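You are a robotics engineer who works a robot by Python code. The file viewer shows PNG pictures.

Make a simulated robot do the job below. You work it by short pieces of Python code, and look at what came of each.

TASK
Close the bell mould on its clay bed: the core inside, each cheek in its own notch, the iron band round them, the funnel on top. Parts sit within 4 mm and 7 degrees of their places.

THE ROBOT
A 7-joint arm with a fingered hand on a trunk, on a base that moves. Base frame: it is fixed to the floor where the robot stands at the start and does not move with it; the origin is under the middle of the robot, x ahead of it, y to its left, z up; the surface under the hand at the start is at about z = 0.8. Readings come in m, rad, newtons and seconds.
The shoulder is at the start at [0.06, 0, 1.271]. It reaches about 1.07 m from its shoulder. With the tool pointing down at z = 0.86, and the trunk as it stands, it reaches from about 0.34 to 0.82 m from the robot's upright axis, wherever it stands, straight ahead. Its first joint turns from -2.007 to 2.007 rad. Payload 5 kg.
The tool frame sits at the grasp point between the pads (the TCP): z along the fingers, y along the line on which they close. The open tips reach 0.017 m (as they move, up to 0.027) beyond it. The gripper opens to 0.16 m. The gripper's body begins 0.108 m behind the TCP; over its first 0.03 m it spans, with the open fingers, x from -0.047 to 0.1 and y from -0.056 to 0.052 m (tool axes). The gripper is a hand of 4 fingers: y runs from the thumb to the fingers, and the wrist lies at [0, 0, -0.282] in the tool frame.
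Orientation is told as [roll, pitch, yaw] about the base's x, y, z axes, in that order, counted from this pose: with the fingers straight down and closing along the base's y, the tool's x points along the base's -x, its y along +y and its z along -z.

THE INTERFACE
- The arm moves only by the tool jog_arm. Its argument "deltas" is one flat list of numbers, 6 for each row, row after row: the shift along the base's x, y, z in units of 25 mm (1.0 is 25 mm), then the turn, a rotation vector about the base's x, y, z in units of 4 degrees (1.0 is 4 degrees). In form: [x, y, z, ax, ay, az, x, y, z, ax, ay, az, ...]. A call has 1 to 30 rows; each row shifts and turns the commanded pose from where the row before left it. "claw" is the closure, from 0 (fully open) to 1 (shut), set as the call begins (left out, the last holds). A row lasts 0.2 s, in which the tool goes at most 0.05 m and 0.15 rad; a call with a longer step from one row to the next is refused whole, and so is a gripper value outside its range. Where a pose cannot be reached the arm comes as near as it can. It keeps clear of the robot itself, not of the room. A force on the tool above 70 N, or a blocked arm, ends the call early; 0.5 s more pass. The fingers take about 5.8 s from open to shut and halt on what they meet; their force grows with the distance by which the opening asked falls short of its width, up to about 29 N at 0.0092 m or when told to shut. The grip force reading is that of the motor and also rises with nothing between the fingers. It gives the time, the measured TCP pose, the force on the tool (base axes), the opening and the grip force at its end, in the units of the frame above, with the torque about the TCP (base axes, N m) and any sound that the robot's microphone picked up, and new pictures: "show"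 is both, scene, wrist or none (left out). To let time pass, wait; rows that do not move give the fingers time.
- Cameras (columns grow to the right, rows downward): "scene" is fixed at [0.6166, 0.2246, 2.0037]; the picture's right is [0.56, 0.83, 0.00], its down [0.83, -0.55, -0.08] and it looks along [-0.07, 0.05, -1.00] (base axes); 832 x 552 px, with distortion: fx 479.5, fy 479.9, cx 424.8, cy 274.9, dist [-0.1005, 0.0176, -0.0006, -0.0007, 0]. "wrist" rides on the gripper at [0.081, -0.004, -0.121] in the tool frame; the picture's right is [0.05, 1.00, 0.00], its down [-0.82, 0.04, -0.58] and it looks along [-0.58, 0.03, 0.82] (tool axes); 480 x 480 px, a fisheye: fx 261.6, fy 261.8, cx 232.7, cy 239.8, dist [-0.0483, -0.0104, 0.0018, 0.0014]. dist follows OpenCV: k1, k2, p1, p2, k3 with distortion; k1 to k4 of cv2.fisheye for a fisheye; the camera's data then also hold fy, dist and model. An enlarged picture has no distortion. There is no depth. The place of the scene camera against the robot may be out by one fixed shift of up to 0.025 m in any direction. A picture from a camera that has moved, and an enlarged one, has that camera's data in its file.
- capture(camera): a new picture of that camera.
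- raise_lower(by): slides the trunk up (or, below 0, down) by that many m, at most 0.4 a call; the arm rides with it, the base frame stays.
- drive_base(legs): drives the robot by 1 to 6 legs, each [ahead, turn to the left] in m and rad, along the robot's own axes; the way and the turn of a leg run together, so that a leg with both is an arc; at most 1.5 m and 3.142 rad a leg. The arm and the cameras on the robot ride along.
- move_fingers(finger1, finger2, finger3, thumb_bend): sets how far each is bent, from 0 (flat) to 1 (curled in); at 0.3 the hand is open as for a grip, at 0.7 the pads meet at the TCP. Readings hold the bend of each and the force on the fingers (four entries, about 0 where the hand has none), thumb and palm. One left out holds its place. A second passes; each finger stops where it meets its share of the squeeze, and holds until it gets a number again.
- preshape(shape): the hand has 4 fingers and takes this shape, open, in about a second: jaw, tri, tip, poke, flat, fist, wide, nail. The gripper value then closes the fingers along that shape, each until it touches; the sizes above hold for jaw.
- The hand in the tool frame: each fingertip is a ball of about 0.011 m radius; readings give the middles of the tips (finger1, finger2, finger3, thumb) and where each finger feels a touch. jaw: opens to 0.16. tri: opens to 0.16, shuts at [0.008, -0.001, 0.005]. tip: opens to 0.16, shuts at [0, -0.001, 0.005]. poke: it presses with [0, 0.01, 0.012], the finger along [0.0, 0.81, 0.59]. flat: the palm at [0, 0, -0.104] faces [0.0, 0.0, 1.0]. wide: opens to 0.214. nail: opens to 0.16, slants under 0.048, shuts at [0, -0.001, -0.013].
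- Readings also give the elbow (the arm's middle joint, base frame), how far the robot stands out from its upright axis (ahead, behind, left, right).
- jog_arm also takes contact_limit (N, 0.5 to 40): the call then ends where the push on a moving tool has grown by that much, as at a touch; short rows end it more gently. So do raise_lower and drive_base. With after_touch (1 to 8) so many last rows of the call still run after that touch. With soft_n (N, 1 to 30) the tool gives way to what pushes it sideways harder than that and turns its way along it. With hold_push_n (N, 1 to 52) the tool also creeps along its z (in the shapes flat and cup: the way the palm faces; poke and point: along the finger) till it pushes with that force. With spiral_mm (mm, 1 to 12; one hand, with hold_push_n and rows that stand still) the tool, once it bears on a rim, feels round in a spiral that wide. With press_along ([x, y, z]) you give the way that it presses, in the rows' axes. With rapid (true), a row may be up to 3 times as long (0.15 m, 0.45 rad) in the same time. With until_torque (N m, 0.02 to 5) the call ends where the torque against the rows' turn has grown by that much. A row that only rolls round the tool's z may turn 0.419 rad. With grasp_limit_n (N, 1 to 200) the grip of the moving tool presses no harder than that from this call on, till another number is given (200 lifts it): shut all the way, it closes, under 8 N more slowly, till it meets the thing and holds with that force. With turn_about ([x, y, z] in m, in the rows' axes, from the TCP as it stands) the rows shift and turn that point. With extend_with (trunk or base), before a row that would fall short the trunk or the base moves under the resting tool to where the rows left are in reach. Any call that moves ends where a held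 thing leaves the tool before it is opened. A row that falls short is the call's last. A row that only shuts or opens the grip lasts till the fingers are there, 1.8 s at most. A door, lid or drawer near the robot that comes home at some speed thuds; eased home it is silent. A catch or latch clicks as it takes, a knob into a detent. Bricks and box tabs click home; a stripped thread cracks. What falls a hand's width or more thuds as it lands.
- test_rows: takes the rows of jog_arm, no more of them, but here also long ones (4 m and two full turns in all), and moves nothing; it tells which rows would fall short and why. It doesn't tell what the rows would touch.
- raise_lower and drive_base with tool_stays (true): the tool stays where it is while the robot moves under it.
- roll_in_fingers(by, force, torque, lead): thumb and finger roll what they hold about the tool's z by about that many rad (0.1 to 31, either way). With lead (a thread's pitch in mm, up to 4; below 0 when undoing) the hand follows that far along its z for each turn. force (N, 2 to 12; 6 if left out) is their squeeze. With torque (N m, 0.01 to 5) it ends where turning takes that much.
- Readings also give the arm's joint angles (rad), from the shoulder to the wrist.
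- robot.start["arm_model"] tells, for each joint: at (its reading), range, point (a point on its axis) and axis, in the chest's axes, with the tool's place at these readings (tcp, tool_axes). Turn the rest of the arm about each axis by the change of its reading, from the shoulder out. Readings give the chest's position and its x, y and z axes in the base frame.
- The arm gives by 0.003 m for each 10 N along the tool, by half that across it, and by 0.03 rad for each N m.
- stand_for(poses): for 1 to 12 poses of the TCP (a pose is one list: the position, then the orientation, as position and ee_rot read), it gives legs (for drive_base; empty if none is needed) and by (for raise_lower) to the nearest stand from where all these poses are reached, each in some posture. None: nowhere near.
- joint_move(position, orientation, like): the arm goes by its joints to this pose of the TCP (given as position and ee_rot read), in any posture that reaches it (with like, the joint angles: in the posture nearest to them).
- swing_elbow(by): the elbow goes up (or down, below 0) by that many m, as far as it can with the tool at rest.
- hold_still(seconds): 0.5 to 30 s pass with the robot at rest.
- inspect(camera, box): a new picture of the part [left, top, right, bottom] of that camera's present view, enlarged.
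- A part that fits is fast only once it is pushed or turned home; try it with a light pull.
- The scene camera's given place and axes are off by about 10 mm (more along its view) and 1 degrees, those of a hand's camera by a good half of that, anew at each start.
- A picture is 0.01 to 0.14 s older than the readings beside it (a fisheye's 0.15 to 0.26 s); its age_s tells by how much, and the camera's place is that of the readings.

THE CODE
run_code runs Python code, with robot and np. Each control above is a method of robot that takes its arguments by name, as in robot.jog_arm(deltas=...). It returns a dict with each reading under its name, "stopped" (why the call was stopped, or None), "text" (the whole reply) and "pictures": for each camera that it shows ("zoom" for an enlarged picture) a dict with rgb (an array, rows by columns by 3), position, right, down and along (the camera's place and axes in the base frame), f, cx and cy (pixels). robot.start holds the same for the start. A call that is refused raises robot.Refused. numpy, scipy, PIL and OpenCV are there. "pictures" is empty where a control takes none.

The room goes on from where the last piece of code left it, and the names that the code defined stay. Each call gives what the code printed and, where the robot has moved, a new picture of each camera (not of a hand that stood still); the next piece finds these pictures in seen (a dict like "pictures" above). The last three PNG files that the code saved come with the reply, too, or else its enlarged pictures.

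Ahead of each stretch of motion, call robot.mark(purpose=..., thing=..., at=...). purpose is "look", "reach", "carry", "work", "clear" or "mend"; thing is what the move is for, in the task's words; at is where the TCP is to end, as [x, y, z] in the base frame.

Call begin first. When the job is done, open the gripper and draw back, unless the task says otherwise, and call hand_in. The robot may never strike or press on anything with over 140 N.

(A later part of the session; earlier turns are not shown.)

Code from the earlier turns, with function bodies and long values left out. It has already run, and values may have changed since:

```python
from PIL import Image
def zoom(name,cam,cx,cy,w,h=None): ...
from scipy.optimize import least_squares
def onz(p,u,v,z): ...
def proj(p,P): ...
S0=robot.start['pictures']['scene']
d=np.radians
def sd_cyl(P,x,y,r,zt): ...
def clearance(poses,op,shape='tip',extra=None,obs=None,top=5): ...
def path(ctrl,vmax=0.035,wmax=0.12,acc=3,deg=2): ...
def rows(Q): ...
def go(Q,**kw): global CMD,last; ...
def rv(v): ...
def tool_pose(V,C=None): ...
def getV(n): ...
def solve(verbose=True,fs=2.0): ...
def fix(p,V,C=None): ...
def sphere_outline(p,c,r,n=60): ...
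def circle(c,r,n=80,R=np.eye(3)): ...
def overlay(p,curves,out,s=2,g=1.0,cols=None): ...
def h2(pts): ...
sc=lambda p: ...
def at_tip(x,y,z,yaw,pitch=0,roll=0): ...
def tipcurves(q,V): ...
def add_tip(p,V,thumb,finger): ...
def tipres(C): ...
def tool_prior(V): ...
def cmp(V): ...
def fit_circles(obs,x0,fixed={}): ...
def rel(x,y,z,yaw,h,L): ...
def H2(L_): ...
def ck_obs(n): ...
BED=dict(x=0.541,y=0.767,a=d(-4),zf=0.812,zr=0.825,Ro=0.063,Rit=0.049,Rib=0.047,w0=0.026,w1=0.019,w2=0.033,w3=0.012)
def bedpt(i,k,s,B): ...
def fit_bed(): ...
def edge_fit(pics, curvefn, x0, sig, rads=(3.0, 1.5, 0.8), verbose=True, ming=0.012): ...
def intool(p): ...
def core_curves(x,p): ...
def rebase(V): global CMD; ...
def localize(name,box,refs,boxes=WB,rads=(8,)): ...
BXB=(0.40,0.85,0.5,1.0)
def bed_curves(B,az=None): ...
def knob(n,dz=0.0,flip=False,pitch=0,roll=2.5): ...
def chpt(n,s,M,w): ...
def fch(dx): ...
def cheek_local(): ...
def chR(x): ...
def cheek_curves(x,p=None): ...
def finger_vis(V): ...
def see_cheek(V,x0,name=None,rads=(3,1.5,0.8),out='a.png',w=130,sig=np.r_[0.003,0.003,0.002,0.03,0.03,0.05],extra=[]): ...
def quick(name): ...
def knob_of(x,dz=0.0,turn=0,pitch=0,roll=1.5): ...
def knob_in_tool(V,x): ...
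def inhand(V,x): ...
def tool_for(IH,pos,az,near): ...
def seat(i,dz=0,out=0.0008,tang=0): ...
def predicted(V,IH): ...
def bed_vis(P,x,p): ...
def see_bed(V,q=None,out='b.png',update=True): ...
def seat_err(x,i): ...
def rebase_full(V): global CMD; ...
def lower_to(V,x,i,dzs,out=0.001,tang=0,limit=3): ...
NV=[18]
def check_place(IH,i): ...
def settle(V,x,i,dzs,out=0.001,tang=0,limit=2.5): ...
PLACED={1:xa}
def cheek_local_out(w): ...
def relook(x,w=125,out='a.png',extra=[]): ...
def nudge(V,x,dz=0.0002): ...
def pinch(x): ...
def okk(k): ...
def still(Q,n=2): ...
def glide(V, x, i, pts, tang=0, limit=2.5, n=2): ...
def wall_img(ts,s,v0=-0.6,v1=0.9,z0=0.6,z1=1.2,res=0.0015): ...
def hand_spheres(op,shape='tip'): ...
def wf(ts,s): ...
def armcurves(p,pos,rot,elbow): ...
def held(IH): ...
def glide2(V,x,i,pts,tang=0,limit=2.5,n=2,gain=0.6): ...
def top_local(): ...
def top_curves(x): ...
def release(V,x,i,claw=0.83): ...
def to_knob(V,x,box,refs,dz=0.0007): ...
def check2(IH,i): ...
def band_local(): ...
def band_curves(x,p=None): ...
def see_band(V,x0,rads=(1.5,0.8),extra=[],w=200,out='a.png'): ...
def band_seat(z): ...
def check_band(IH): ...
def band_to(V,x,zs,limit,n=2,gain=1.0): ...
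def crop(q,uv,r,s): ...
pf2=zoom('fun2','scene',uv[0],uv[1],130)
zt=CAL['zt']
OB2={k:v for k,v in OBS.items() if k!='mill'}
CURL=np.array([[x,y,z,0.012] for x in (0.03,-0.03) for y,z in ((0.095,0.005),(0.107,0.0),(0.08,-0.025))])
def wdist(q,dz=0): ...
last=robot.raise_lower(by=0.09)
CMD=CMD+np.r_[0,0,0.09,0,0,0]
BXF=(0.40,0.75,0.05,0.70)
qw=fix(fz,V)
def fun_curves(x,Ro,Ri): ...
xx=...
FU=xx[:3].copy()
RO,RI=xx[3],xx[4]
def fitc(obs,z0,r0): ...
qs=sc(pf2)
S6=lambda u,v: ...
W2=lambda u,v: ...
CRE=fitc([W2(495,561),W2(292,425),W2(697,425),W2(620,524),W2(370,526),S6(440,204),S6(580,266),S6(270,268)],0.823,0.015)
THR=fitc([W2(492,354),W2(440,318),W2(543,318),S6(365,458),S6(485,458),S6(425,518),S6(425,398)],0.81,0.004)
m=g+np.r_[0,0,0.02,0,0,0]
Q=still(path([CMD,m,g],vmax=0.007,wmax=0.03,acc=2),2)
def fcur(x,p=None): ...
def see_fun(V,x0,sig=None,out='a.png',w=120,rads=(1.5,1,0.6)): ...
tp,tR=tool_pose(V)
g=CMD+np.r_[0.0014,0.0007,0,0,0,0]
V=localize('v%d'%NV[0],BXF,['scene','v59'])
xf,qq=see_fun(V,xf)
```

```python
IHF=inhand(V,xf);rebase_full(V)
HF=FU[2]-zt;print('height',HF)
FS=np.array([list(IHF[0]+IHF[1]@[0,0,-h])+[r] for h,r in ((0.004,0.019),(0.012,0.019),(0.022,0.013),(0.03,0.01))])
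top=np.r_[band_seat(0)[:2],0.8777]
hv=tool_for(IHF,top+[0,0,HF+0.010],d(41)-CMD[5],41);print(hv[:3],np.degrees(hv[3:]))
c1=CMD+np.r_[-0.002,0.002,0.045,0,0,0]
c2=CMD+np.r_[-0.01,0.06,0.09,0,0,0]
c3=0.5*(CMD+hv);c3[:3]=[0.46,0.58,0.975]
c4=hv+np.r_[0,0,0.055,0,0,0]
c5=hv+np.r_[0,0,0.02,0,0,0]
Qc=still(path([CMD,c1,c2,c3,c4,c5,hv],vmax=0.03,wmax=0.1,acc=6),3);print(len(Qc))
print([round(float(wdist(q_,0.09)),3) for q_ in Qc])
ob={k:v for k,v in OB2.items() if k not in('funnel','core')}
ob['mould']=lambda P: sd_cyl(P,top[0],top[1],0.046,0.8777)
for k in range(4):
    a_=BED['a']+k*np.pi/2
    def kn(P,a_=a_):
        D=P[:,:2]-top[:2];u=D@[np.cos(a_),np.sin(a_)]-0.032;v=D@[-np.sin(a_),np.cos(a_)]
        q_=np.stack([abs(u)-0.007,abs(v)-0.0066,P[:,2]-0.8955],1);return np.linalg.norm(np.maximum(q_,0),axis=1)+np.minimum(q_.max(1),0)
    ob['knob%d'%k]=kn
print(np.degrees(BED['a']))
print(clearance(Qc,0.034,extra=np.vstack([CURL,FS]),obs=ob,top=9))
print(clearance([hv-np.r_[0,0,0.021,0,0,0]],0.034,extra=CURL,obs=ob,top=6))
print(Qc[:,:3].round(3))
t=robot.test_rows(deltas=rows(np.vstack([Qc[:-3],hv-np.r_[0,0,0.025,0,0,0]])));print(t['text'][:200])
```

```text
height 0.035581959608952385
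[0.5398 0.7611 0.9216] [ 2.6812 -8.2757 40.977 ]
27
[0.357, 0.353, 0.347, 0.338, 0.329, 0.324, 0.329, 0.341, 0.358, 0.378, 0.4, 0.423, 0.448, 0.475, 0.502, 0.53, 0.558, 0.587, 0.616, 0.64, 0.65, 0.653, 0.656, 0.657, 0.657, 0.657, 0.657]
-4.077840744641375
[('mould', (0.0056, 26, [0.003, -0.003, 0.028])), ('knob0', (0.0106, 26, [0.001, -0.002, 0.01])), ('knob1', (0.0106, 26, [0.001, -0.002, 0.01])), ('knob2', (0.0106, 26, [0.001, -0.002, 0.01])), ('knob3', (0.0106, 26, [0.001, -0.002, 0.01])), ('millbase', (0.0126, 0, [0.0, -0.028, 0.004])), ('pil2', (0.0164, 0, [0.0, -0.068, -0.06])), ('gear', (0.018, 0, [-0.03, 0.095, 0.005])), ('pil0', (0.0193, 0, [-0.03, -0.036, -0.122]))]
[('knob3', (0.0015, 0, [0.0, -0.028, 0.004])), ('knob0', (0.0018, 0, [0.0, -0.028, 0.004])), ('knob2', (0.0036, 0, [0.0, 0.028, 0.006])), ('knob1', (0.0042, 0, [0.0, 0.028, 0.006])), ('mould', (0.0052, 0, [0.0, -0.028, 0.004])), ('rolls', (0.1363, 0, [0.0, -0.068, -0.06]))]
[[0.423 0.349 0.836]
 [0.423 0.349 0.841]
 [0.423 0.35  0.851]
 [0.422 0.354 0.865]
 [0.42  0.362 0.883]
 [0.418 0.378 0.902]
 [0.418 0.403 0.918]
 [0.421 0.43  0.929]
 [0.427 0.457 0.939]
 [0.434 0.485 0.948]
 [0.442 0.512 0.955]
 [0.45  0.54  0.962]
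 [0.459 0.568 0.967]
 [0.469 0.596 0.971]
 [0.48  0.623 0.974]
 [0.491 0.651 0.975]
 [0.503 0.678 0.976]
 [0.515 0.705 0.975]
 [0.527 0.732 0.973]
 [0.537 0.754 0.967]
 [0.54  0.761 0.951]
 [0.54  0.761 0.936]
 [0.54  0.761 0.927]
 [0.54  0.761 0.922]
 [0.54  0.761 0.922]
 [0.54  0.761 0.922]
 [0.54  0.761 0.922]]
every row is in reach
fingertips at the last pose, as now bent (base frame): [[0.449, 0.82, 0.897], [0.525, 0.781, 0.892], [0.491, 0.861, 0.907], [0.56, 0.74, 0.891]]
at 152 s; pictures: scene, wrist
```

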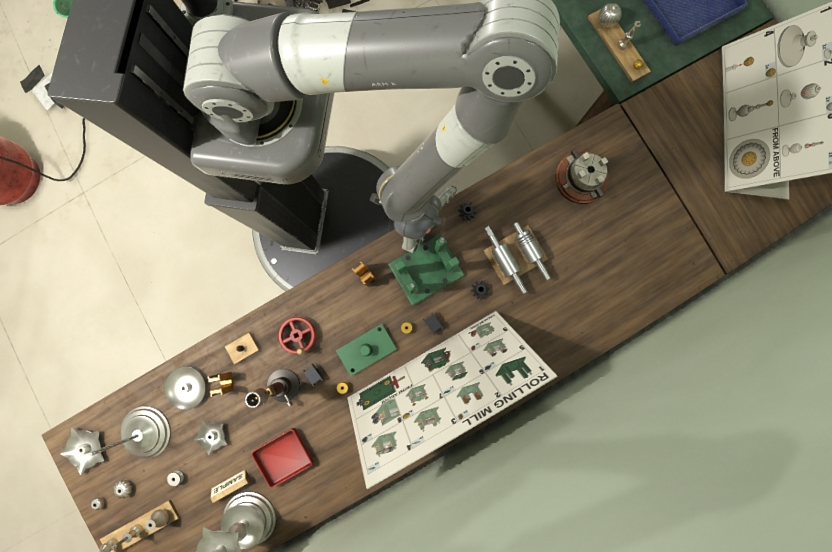

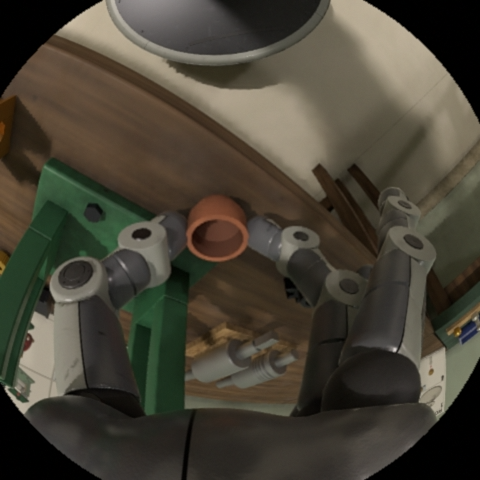

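```python
robot.mark(purpose='carry',thing='funnel',at=[float(hv[0]),float(hv[1]),float(hv[2]-0.019)])
go(Qc)
NV[0]+=1;V=localize('v%d'%NV[0],BXB,['scene','v8'])
xf,qq=see_fun(V,predicted(V,IHF),w=170,out=None)
ax=chR(xf)[:,2];tipc=xf[:3]-ax*HF;print('stem tip - hole mm',(tipc-top)*1000)
overlay(qq,fcur(xf)+[circle(top,0.0092),circle(top,0.0405),circle(tipc,0.008)]+[c for x_ in (PLACED.values() if isinstance(PLACED,dict) else PLACED) for c in top_curves(x_)],'a.png',g=0.7)
```

```text
CMD [0.5398 0.7611 0.9216] [ 2.6812 -8.2757 40.977 ] err mm [ 0.0985 -0.1387  0.1956] rot err deg [ 0.3463 -0.121   0.1883]
stopped None
time_s 157.7
position [0.5399, 0.761, 0.9218]
ee_rot [0.05, -0.15, 0.718]
force [-0.4, 0.0, 0.1]
moment [-0.01, 0.0, -0.01]
opening 0.031
gripper_force 7.3
finger forces [0.0, 6.5, 0.0, 0.0, 6.5, 0.0]
fingertips [[0.0307, 0.0936, 0.0033], [0.0, 0.025, 0.0053], [-0.0304, 0.0953, 0.0047], [0.0005, -0.0314, 0.0044]]
joint angles [0.07, 1.166, 0.349, 1.365, -0.752, 0.635, -1.079]
robot x, y, heading [0.1316, 0.1473, 0.836]
chest position [0.1318, 0.1462, 1.3603]
EXTRA mean force [-0.1, 0.22, -0.28]
EXTRA touch [None, [0.0005, 0.0154, 0.0049], None, [0.001, -0.0191, 0.0043]]
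EXTRA joints allow a turn about the tool's z of [5.411, -2.094]
v61 scene 135 median shift [-0.2324  0.8145]
v61 v8 89 median shift [-0.3074  0.8987]
v61 read [-0.68 -0.12 -0.44] [-0.8 -2.  -0.6]
v61 camd [ 1.95 -0.55  0.34] [ 0.9 -1.3  0.6]
v61 cmd [-0.78  0.02 -0.64] [-6.8  0.1 -3.9]
v61_fun 2.54 times; it has an f, cx and cy of its own (480, 480, 3) 663.6 287.9 263.9
edges [126] median mm 0.023 sd [0.22 0.21 0.34 4.41 4.44]
funnel [0.5422 0.7608 0.9239] tilt deg [0.3881 0.0141] in hand mm [-1.2099 -1.2307 -1.5458]
stem tip - hole mm [ 0.7218  0.2556 10.6025]
at 158 s; pictures: scene, wrist, v61_fun.png, a.png
```

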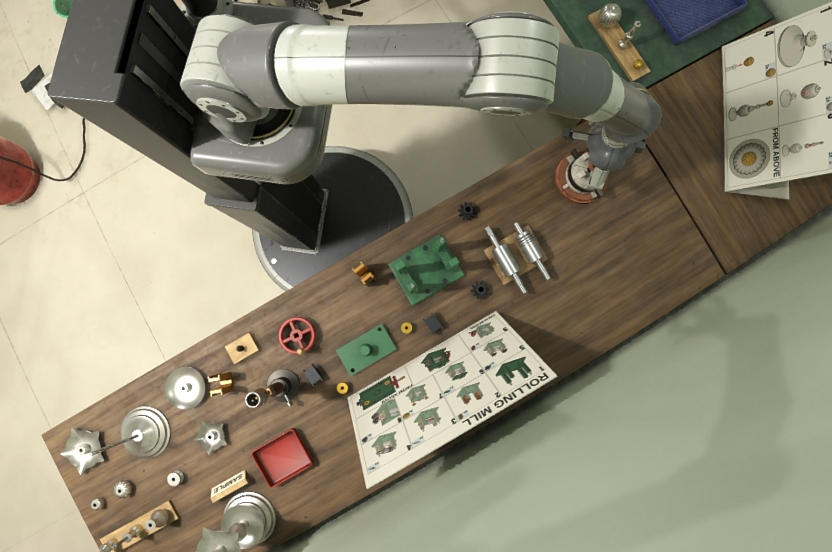

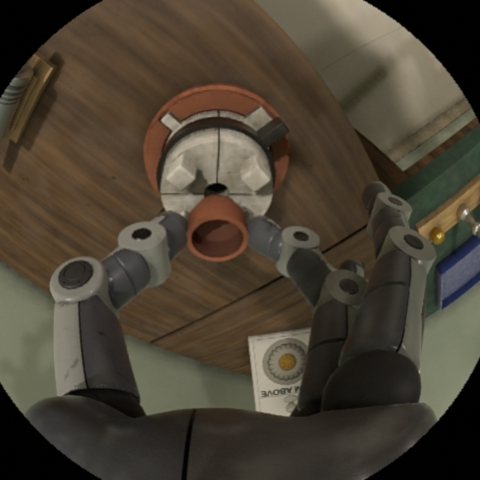

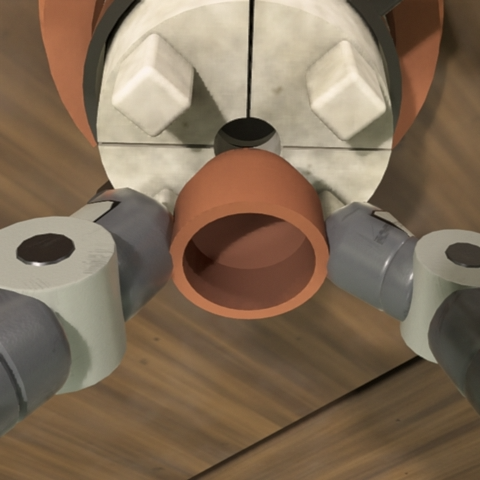

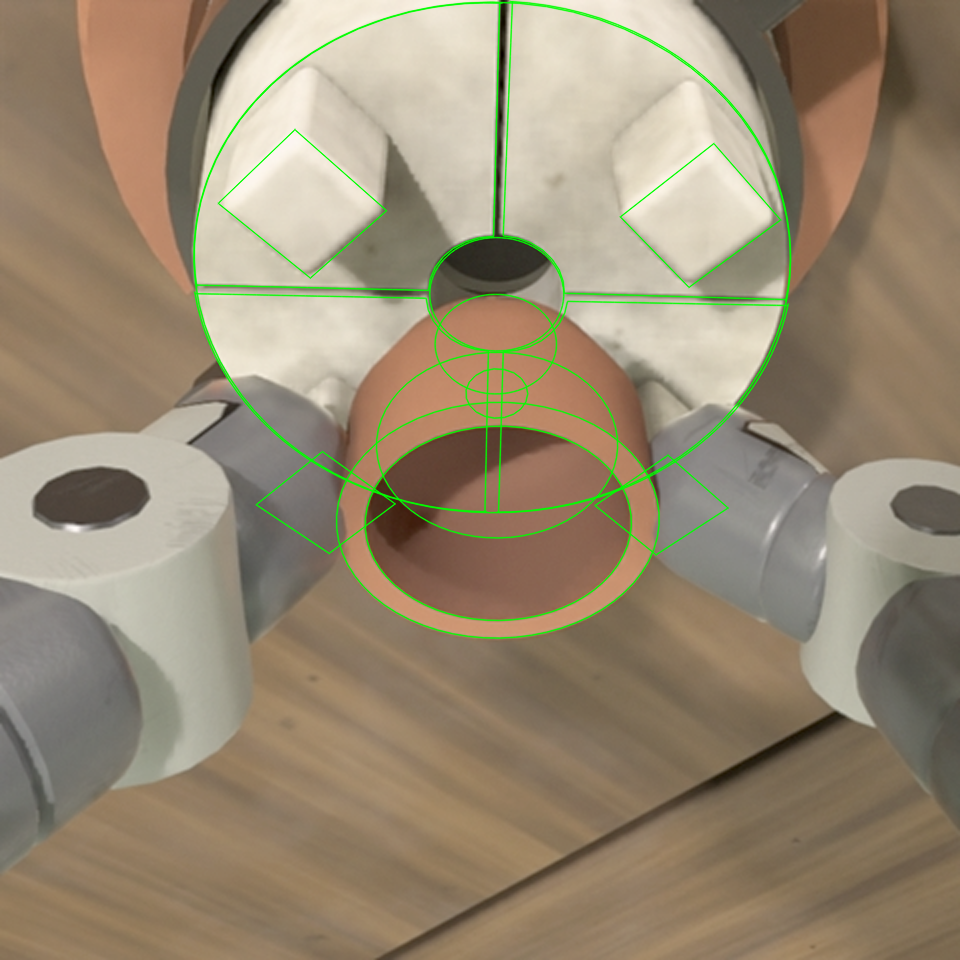

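```python
BI=np.array([0.0002,0.0003,-0.0008])
def fun_look(x0=None,w=170):
    global V,xf,qq,tipc
    NV[0]+=1;V=localize('v%d'%NV[0],BXB,['scene','v8'])
    xf,qq=see_fun(V,predicted(V,IHF) if x0 is None else x0,w=w,out=None)
    ax=chR(xf)[:,2];tipc=xf[:3]+BI-ax*HF;print('stem tip - hole mm',(tipc-top)*1000,'rim - hole',(xf[:3]+BI-top)*1000)
    overlay(qq,fcur(xf)[:2]+[circle(top,0.0092),circle(top,0.0405),circle(tipc,0.008)],'a.png',g=0.7)
rebase_full(V);dl=top-tipc
go(still([CMD]+[CMD+np.r_[dl[0],dl[1],dl[2]+z/1000,0,0,0] for z in (6.5,3.5,1.5)],2),contact_limit=2.5)
fun_look()
```

```text
CMD [0.5399 0.7609 0.9131] [ 2.9761 -8.5363 41.1556] err mm [ 0.845   0.336  -1.3381] rot err deg [-0.0447 -0.1162 -0.0338]
stopped None
time_s 158.9
position [0.5407, 0.7612, 0.9118]
ee_rot [0.05, -0.15, 0.718]
force [1.0, 0.1, -0.3]
moment [-0.05, -0.01, -0.01]
opening 0.031
gripper_force 6.7
finger forces [0.0, 6.5, 0.1, 0.0, 6.4, 0.1]
fingertips [[0.0307, 0.0936, 0.0033], [0.0, 0.025, 0.0053], [-0.0304, 0.0953, 0.0047], [0.0005, -0.0314, 0.0044]]
joint angles [0.065, 1.185, 0.344, 1.354, -0.752, 0.625, -1.072]
robot x, y, heading [0.1316, 0.1473, 0.836]
chest position [0.1317, 0.1461, 1.3603]
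EXTRA mean force [0.31, -0.05, -0.26]
EXTRA touch [None, [-0.0001, 0.0164, 0.0052], None, [-0.0006, -0.0202, 0.0039]]
EXTRA joints allow a turn about the tool's z of [5.236, -2.094]
v62 scene 130 median shift [-0.8278  0.8613]
v62 v8 88 median shift [-0.727   0.9043]
v62 read [ 0.58 -0.28 -0.35] [-1.7 -1.9 -0.6]
v62 camd [ 0.81 -1.41  0.1 ] [ 0.6 -1.5 -0.4]
v62 cmd [-0.27 -0.61  0.99] [-0.9  0.1 -0. ]
v62_fun 2.54 times; it has an f, cx and cy of its own (480, 480, 3) 663.6 287.9 263.9
edges [125] median mm 0.023 sd [0.22 0.21 0.34 4.46 4.46]
funnel [0.5418 0.7612 0.9137] tilt deg [ 0.4394 -0.0486] in hand mm [-1.2924 -1.2179 -1.4056]
stem tip - hole mm [ 0.5724  1.0248 -0.4164] rim - hole [ 0.5422  0.7519 35.1645]
at 159 s; pictures: scene, wrist, v62_fun.png, a.png
```

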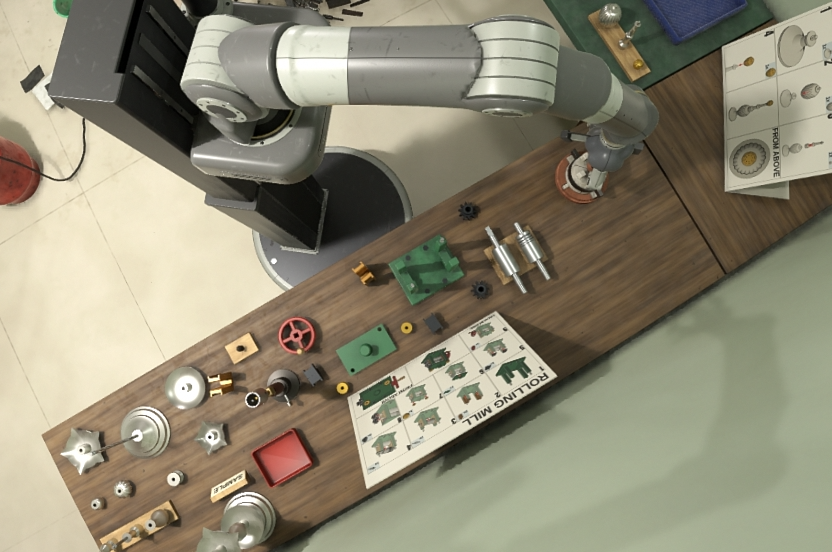

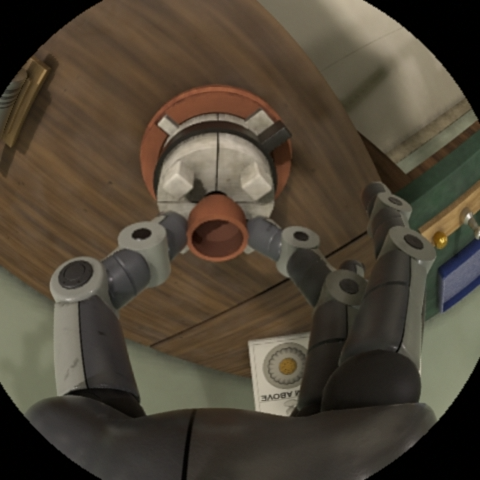

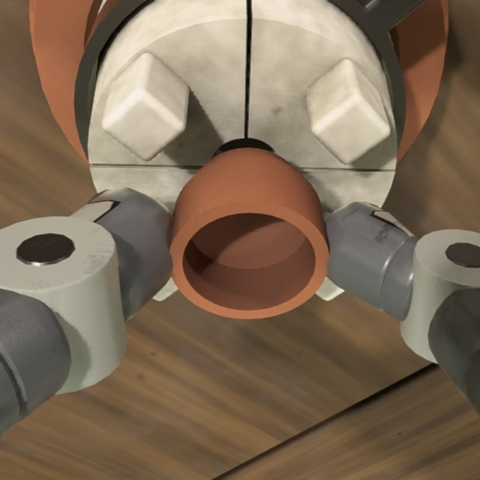

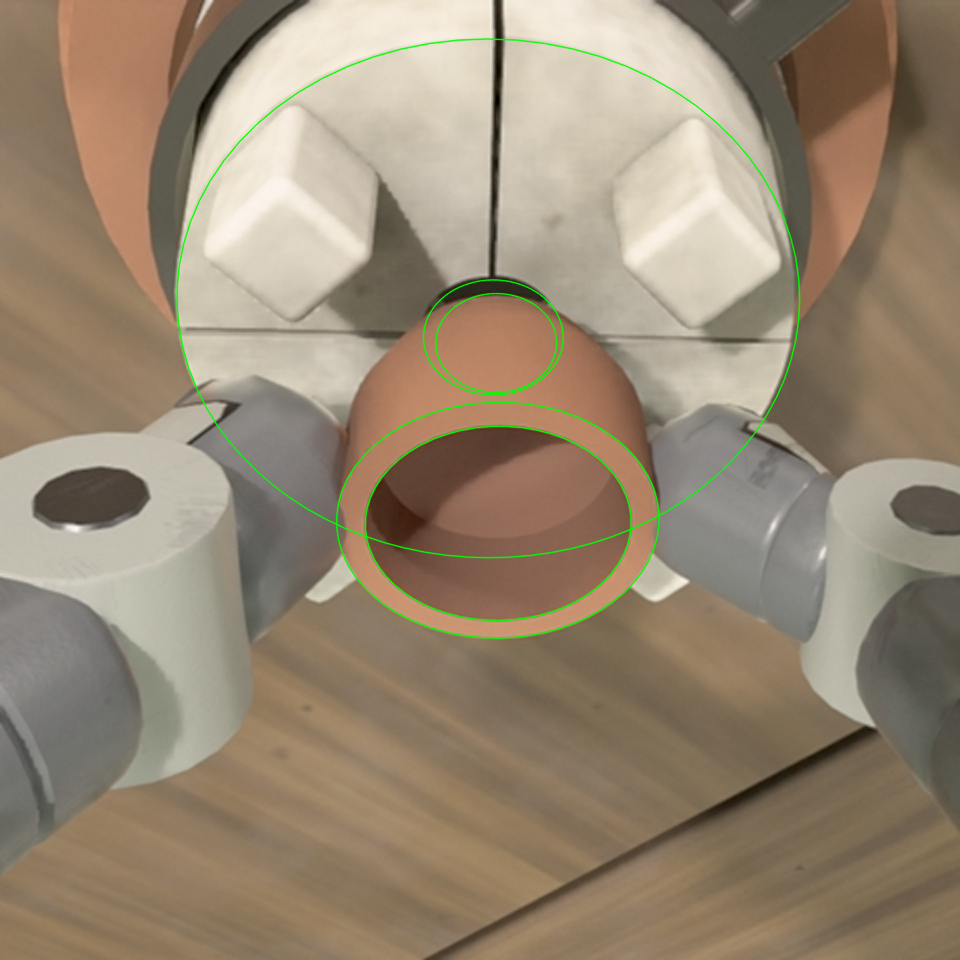

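```python
rebase_full(V)
go(still([CMD]+[CMD+np.r_[-0.0007,-0.0009,-z/1000,0,0,0] for z in (0.3,1.5,3,4.5,6,7.2,8.4,9.6,10.8,12)],2),contact_limit=2.5)
fun_look()
```

```text
CMD [0.5394 0.7606 0.9001] [ 3.0111 -8.5745 41.1519] err mm [-0.6247  0.6241  1.6529] rot err deg [-0.0959 -0.1102 -0.0354]
stopped None
time_s 161.5
position [0.5388, 0.7612, 0.9018]
ee_rot [0.05, -0.15, 0.718]
force [0.5, 0.6, 1.0]
moment [-0.03, -0.02, 0.04]
opening 0.031
gripper_force 6.9
finger forces [0.0, 6.9, 0.0, 0.0, 6.7, 0.0]
fingertips [[0.0307, 0.0936, 0.0033], [0.0, 0.025, 0.0053], [-0.0304, 0.0953, 0.0047], [0.0005, -0.0314, 0.0044]]
joint angles [0.061, 1.204, 0.337, 1.347, -0.754, 0.609, -1.065]
robot x, y, heading [0.1316, 0.1473, 0.836]
chest position [0.1317, 0.1462, 1.3604]
EXTRA mean force [-0.2, 0.14, 0.23]
EXTRA touch [None, [0.0007, 0.0163, 0.0062], None, [-0.0001, -0.0187, 0.0037]]
EXTRA joints allow a turn about the tool's z of [5.236, -2.094]
v63 scene 145 median shift [ 0.0099 -0.5395]
v63 v8 88 median shift [-0.0246 -0.4662]
v63 read [-0.82  1.3   0.36] [-1.5 -1.4 -0.6]
v63 camd [ 1.02 -0.1   0.22] [ 0.5 -1.6  0.4]
v63 cmd [-0.2   0.68 -1.3 ] [0.2 0.5 0. ]
v63_fun 2.54 times; it has an f, cx and cy of its own (480, 480, 3) 663.6 287.9 263.9
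edges [127] median mm 0.018 sd [0.22 0.21 0.33 4.44 4.31]
funnel [0.5412 0.7597 0.9032] tilt deg [-0.0256  0.107 ] in hand mm [-1.3008 -1.1431 -1.6411]
stem tip - hole mm [ -0.089   -0.8144 -10.8811] rim - hole [-0.0225 -0.7985 24.7008]
at 162 s; pictures: scene, wrist, v63_fun.png, a.png
```

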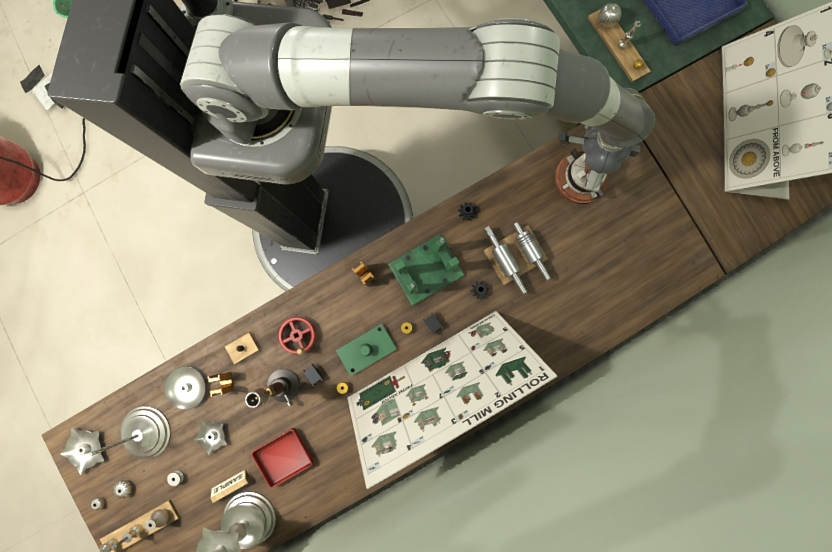

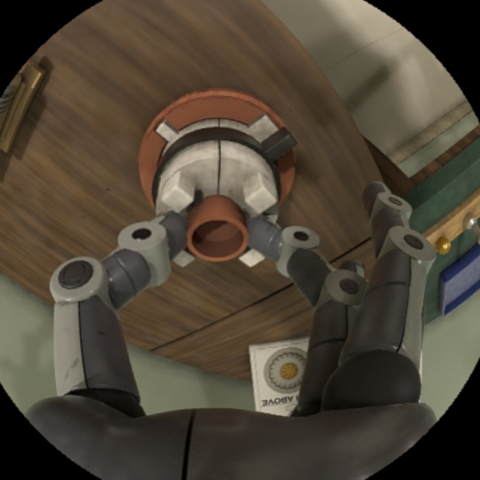

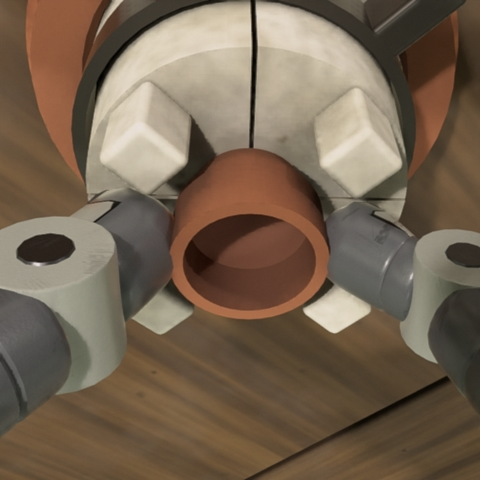

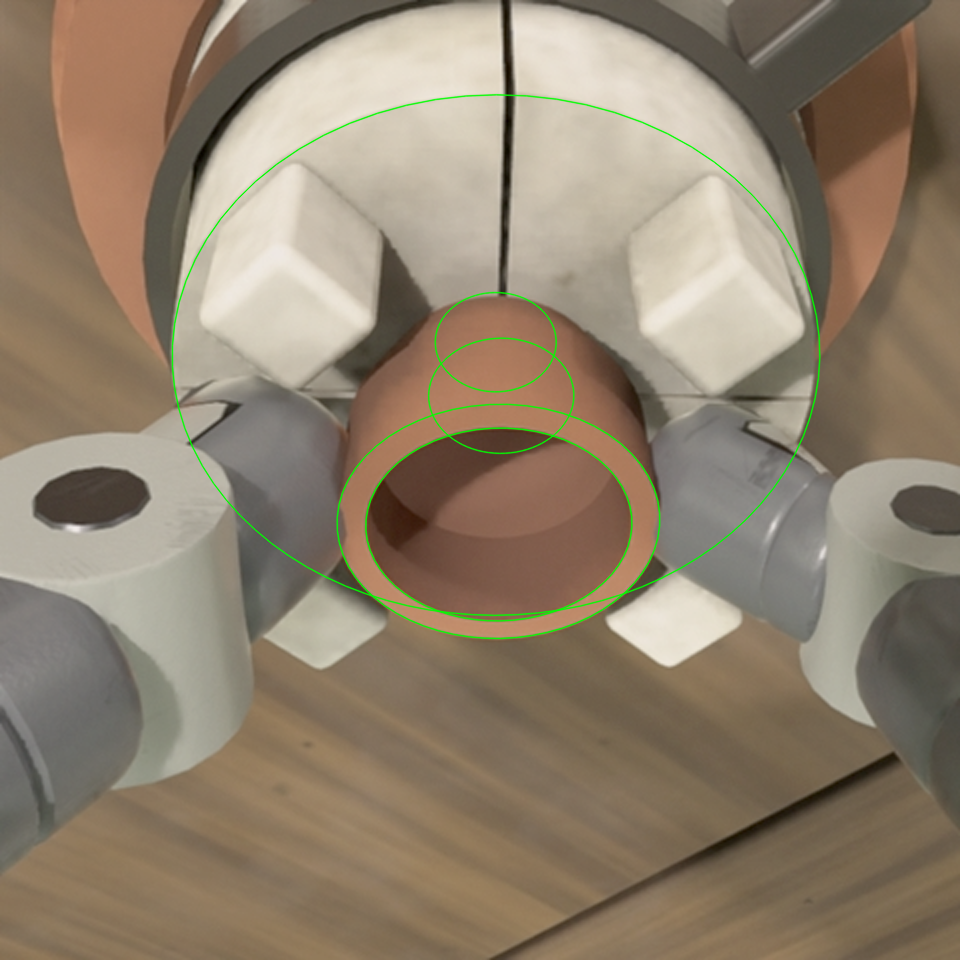

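```python
rebase_full(V)
go(still([CMD]+[CMD+np.r_[0,0.0004,-z/1000,0,0,0] for z in (0.6,1.2,1.8,2.4)],3),contact_limit=2.0)
print(last['text'][:300])
fun_look()
```

```text
CMD [0.5387 0.7606 0.9016] [ 2.8648 -8.5944 41.1384] err mm [0. 0. 0.] rot err deg [0. 0. 0.]
stopped stopped in row 3: the force on the tool changed by as much as was asked; the commanded pose now lies on the row's line, as far along as the tool got
time_s 162.7
position [0.5387, 0.7606, 0.9016]
ee_rot [0.05, -0.15, 0.718]
force [0.4, 0.5, 1.4]
moment [-0.02, 0.02, -0.04]
opening 0.031
gripper_force 7.1
finger forces [0.1, 6.9, 0.0, 0.0, 6.9, 0.1]
fingertips [[0.0307, 0.0936, 0.0033], [0.0, 0.025, 0.0053], [-0.0304, 0.0953, 0.0047], [0.0005, -0.0314, 0.0044]]
joint angles [0.059, 1.206, 0.337, 1.344, -0.754, 0.611, -1.065]
robot x, y, heading [0.1316, 0.1473, 0.836]
chest position [0.1317, 0.1461, 1.3603]
EXTRA touch [None, [0.0002, 0.016, 0.006], None, [0.0, -0.0193, 0.0038]]
EXTRA joints allow a turn about the tool's z of [5.236, -2.094]
EXTRA stopped in row 3 the force on the tool changed by as much as was asked; the commanded pose now lies on the row's line, as far along as the tool got
time_s: 162.7
position: [0.5387, 0.7606, 0.9016]
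ee_rot: [0.05, -0.15, 0.718]
force: [0.4, 0.5, 1.4]
moment: [-0.02, 0.02, -0.04]
opening: 0.031
gripper_force: 7.1
shape: tip
bend: [0.27, 0.63, 0.27, 0.61]
finger forces: [0.1, 6.9, 0.0, 0.0, 6.9, 0.1]
fingertips: [[0.0307, 0.0936, 0.0033], [0.0, 0.0
v64 scene 143 median shift [0.0117 0.3998]
v64 v8 87 median shift [0.0684 0.5414]
v64 read [-0.83  0.1   0.31] [-1.3 -1.3 -0.7]
v64 camd [ 0.18 -1.05 -0.01] [ 1.4 -1.  -0.1]
v64 cmd [-0.83  0.1   0.31] [-1.3 -1.3 -0.7]
v64_fun 2.54 times; it has an f, cx and cy of its own (480, 480, 3) 663.6 287.9 263.9
edges [126] median mm 0.021 sd [0.22 0.21 0.33 4.43 4.31]
funnel [0.5411 0.7603 0.9031] tilt deg [-0.1768  0.0974] in hand mm [-1.3446 -1.124  -1.7167]
stem tip - hole mm [ -0.1657  -0.2757 -10.9489] rim - hole [-0.1052 -0.1659 24.6328]
at 163 s; pictures: scene, wrist, v64_fun.png, a.png
```

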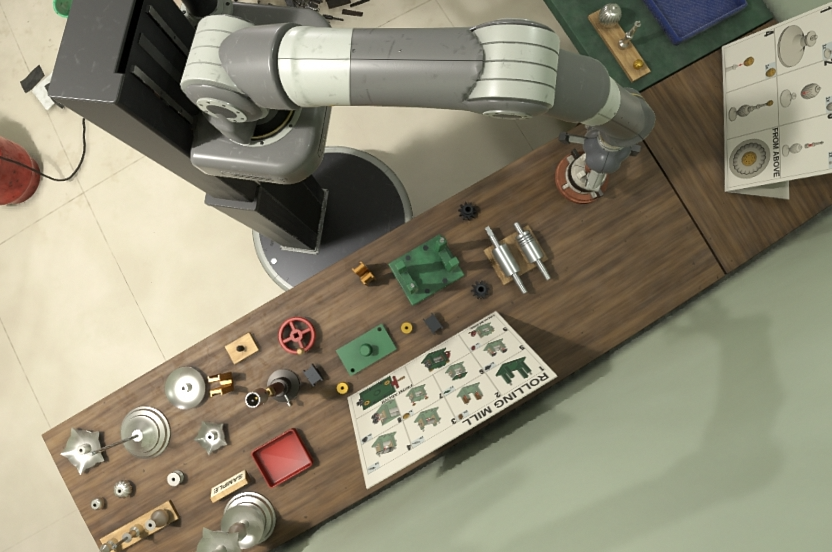

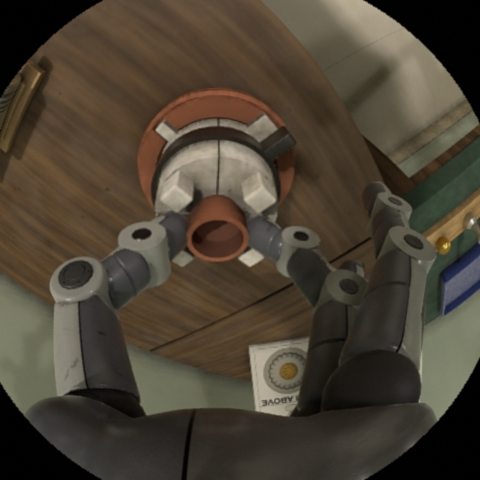

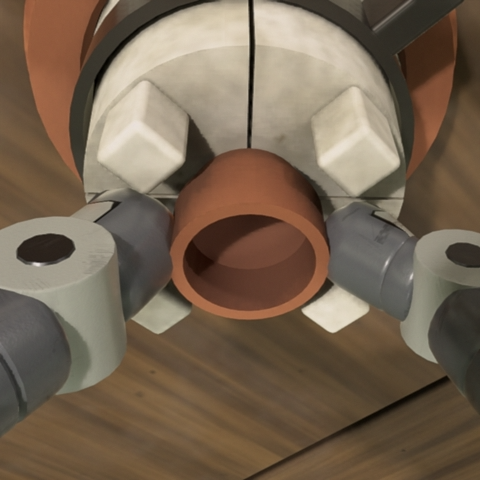

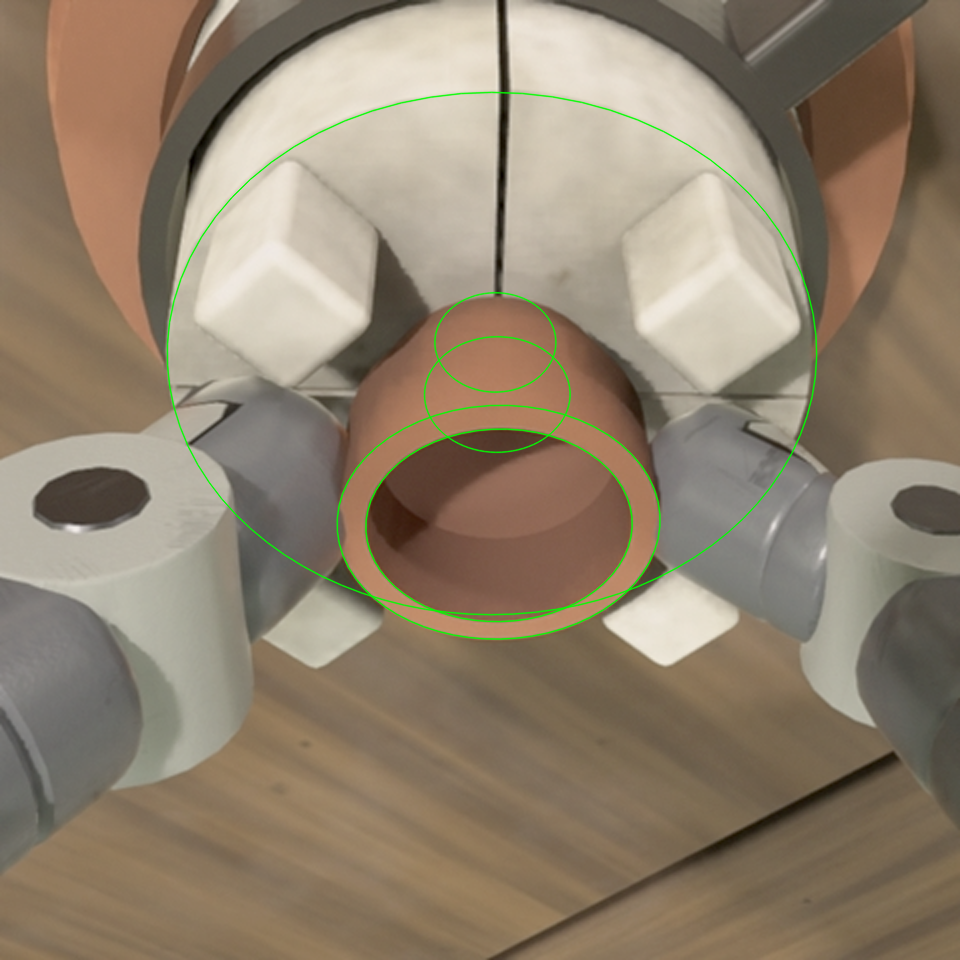

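```python
end=CMD.copy();end[:3]=[0.44,0.72,1.02]
Qr=path([CMD,CMD+np.r_[0,0,0.05,0,0,0],CMD+np.r_[-0.01,-0.004,0.10,0,0,0],end],vmax=0.018,wmax=0.1,acc=6)
Qr=still(np.vstack([[CMD]*4,Qr]),5);print(len(Qr))
print(clearance(Qr[8:],0.12,obs={**ob,'fun':lambda P: sd_cyl(P,top[0],top[1],0.018,0.903)}))
robot.mark(purpose='clear',thing='funnel',at=[0.44,0.72,1.02])
go(Qr,claw=0)
NV[0]+=1;V=localize('v%d'%NV[0],BXB,['scene','v8'])
uv=proj(fix(V['full'],V),[top-[0,0,0.02]])[0];fw=zoom('final_w','wrist',uv[0],uv[1],130)
r=robot.capture(camera='scene');SF=r['pictures']['scene'];uv=proj(sc(SF),[top-[0,0,0.02]])[0];fs=zoom('final_s','scene',uv[0],uv[1],130)
```

```text
26
[('mould', (0.0381, 0, [0.0, -0.071, 0.004])), ('knob3', (0.0383, 0, [0.0, -0.071, 0.004])), ('knob0', (0.0394, 0, [0.0, -0.071, 0.004])), ('fun', (0.0424, 0, [0.0, -0.071, 0.004])), ('knob2', (0.0449, 0, [0.0, 0.071, 0.006]))]
CMD [0.44 0.72 1.02] [ 2.8648 -8.5944 41.1384] err mm [-1.   0.3 -2.3] rot err deg [-0.3442  0.3079 -0.0083]
stopped None
time_s 169.2
position [0.439, 0.7203, 1.0177]
ee_rot [0.049, -0.142, 0.718]
force [0.3, 1.3, 0.1]
moment [-0.01, -0.03, 0.02]
opening 0.1597
gripper_force 0.0
finger forces [0.0, 0.1, 0.0, 0.0, 0.0, 0.0]
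fingertips [[0.0301, 0.1238, -0.0139], [0.0, 0.09, 0.0069], [-0.0303, 0.1248, -0.0154], [-0.0003, -0.0931, 0.0045]]
joint angles [0.005, 0.829, 0.351, 1.768, -0.716, 0.565, -0.887]
robot x, y, heading [0.1316, 0.1473, 0.836]
chest position [0.1317, 0.1462, 1.3603]
EXTRA mean force [0.15, 0.03, -0.04]
EXTRA joints allow a turn about the tool's z of [5.411, -2.269]
v65 scene 229 median shift [-0.1329 -0.7861]
v65 v8 167 median shift [-0.0694 -0.7576]
v65 read [-1.77  0.2  -0.86] [-1.1 -0.9 -1. ]
v65 camd [ 0.48  1.15 -0.88] [-0.9 -0.   0.1]
v65 cmd [-0.77 -0.1   1.44] [ 4.9 -6.3 -0.9]
final_w 3.27 times; it has an f, cx and cy of its own (480, 480, 3) 856.6 413.1 350.6
final_s 6.06 times; it has an f, cx and cy of its own (550, 832, 3) 2907.2 -599.2 920.1
at 169 s; pictures: scene, wrist, final_w.png, final_s.png
```

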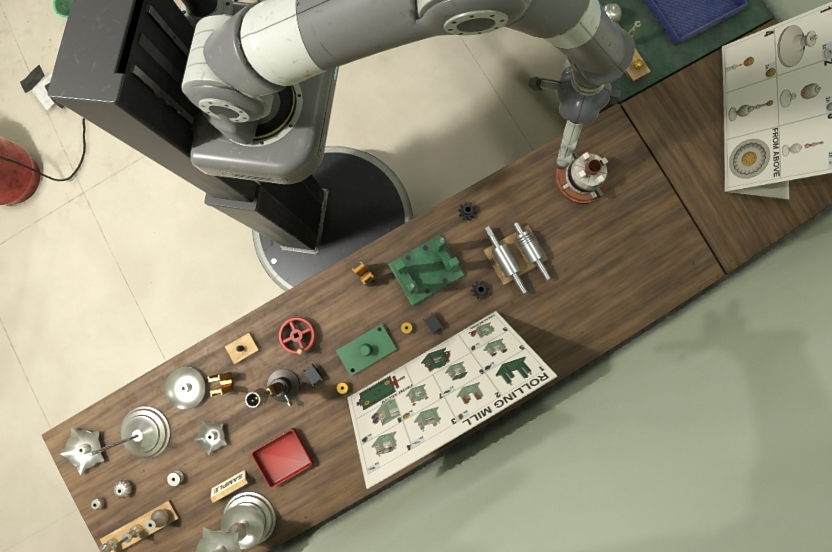

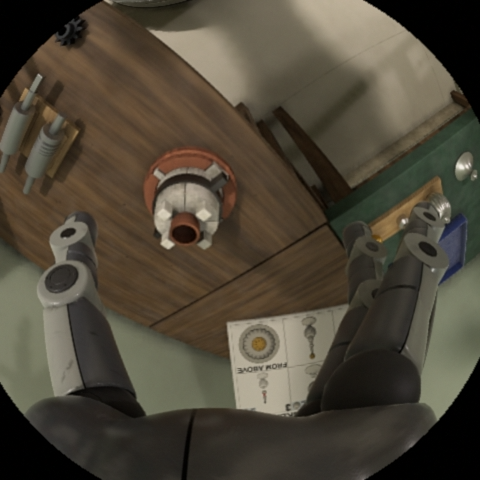

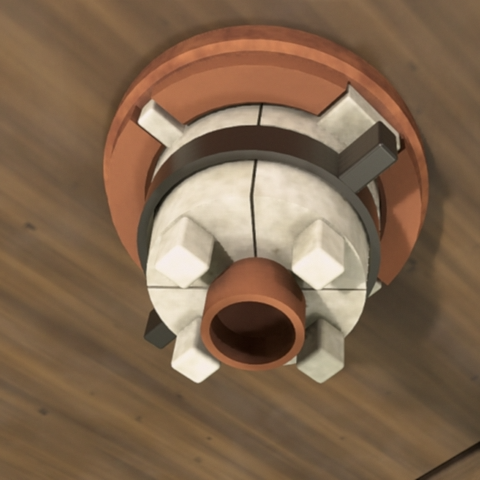

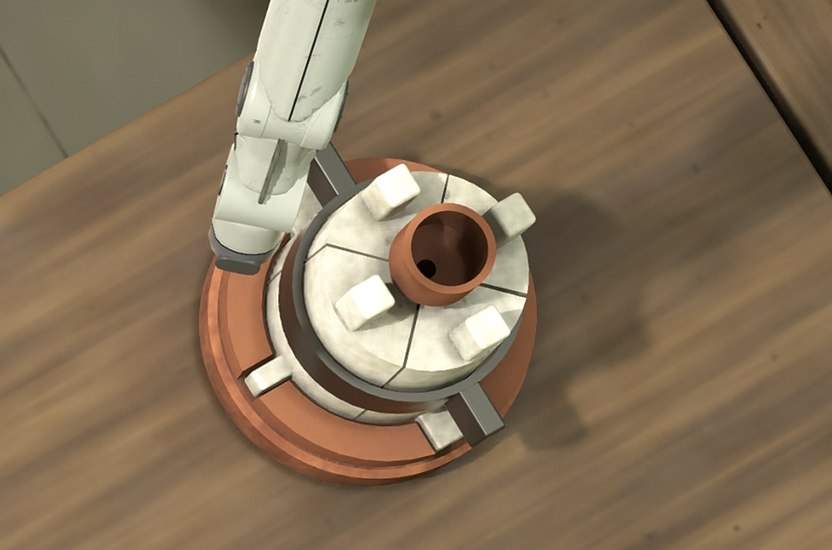

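```python
qa=fix(fw,V);qb=sc(fs)
def vis2(P,x,p):
    ax=rv([x[3],x[4],0])[:,2];o=p['position'];t=((x[:3]-o)@ax)/((P-o)@ax);H=o+(P-o)*t[:,None]
    deep=(x[:3]-P)@ax>0.002
    return (~deep|(np.linalg.norm(H-x[:3],axis=1)<RI-0.0015))
qa['vis']=vis2;qb['vis']=vis2
xe=edge_fit([qa,qb],fcur,np.r_[top+[0,0,0.0247],0,0],np.r_[0.003,0.003,0.003,0.05,0.05],rads=(1.5,1,0.6))
print('funnel rim - hole mm',(xe[:3]-top)*1000,'tilt',np.degrees(xe[3:]))
cs=fcur(xe)[:2]+[c for x_ in (PLACED.values() if isinstance(PLACED,dict) else PLACED) for c in top_curves(x_)]
overlay(qa,cs+bed_curves(BED),'a.png',g=0.8)
s0=S0['rgb'] if isinstance(S0,dict) else S0
Image.fromarray(np.vstack([s0,SF['rgb']])).resize((1248,1656),Image.BICUBIC).save('b.png')
```

```text
edges [141, 150] median mm 0.012 sd [0.04 0.05 0.07 2.85 2.74]
funnel rim - hole mm [-0.2621 -0.6326 25.3909] tilt [-0.4241  0.1765]
at 169 s; pictures: a.png, b.png
```

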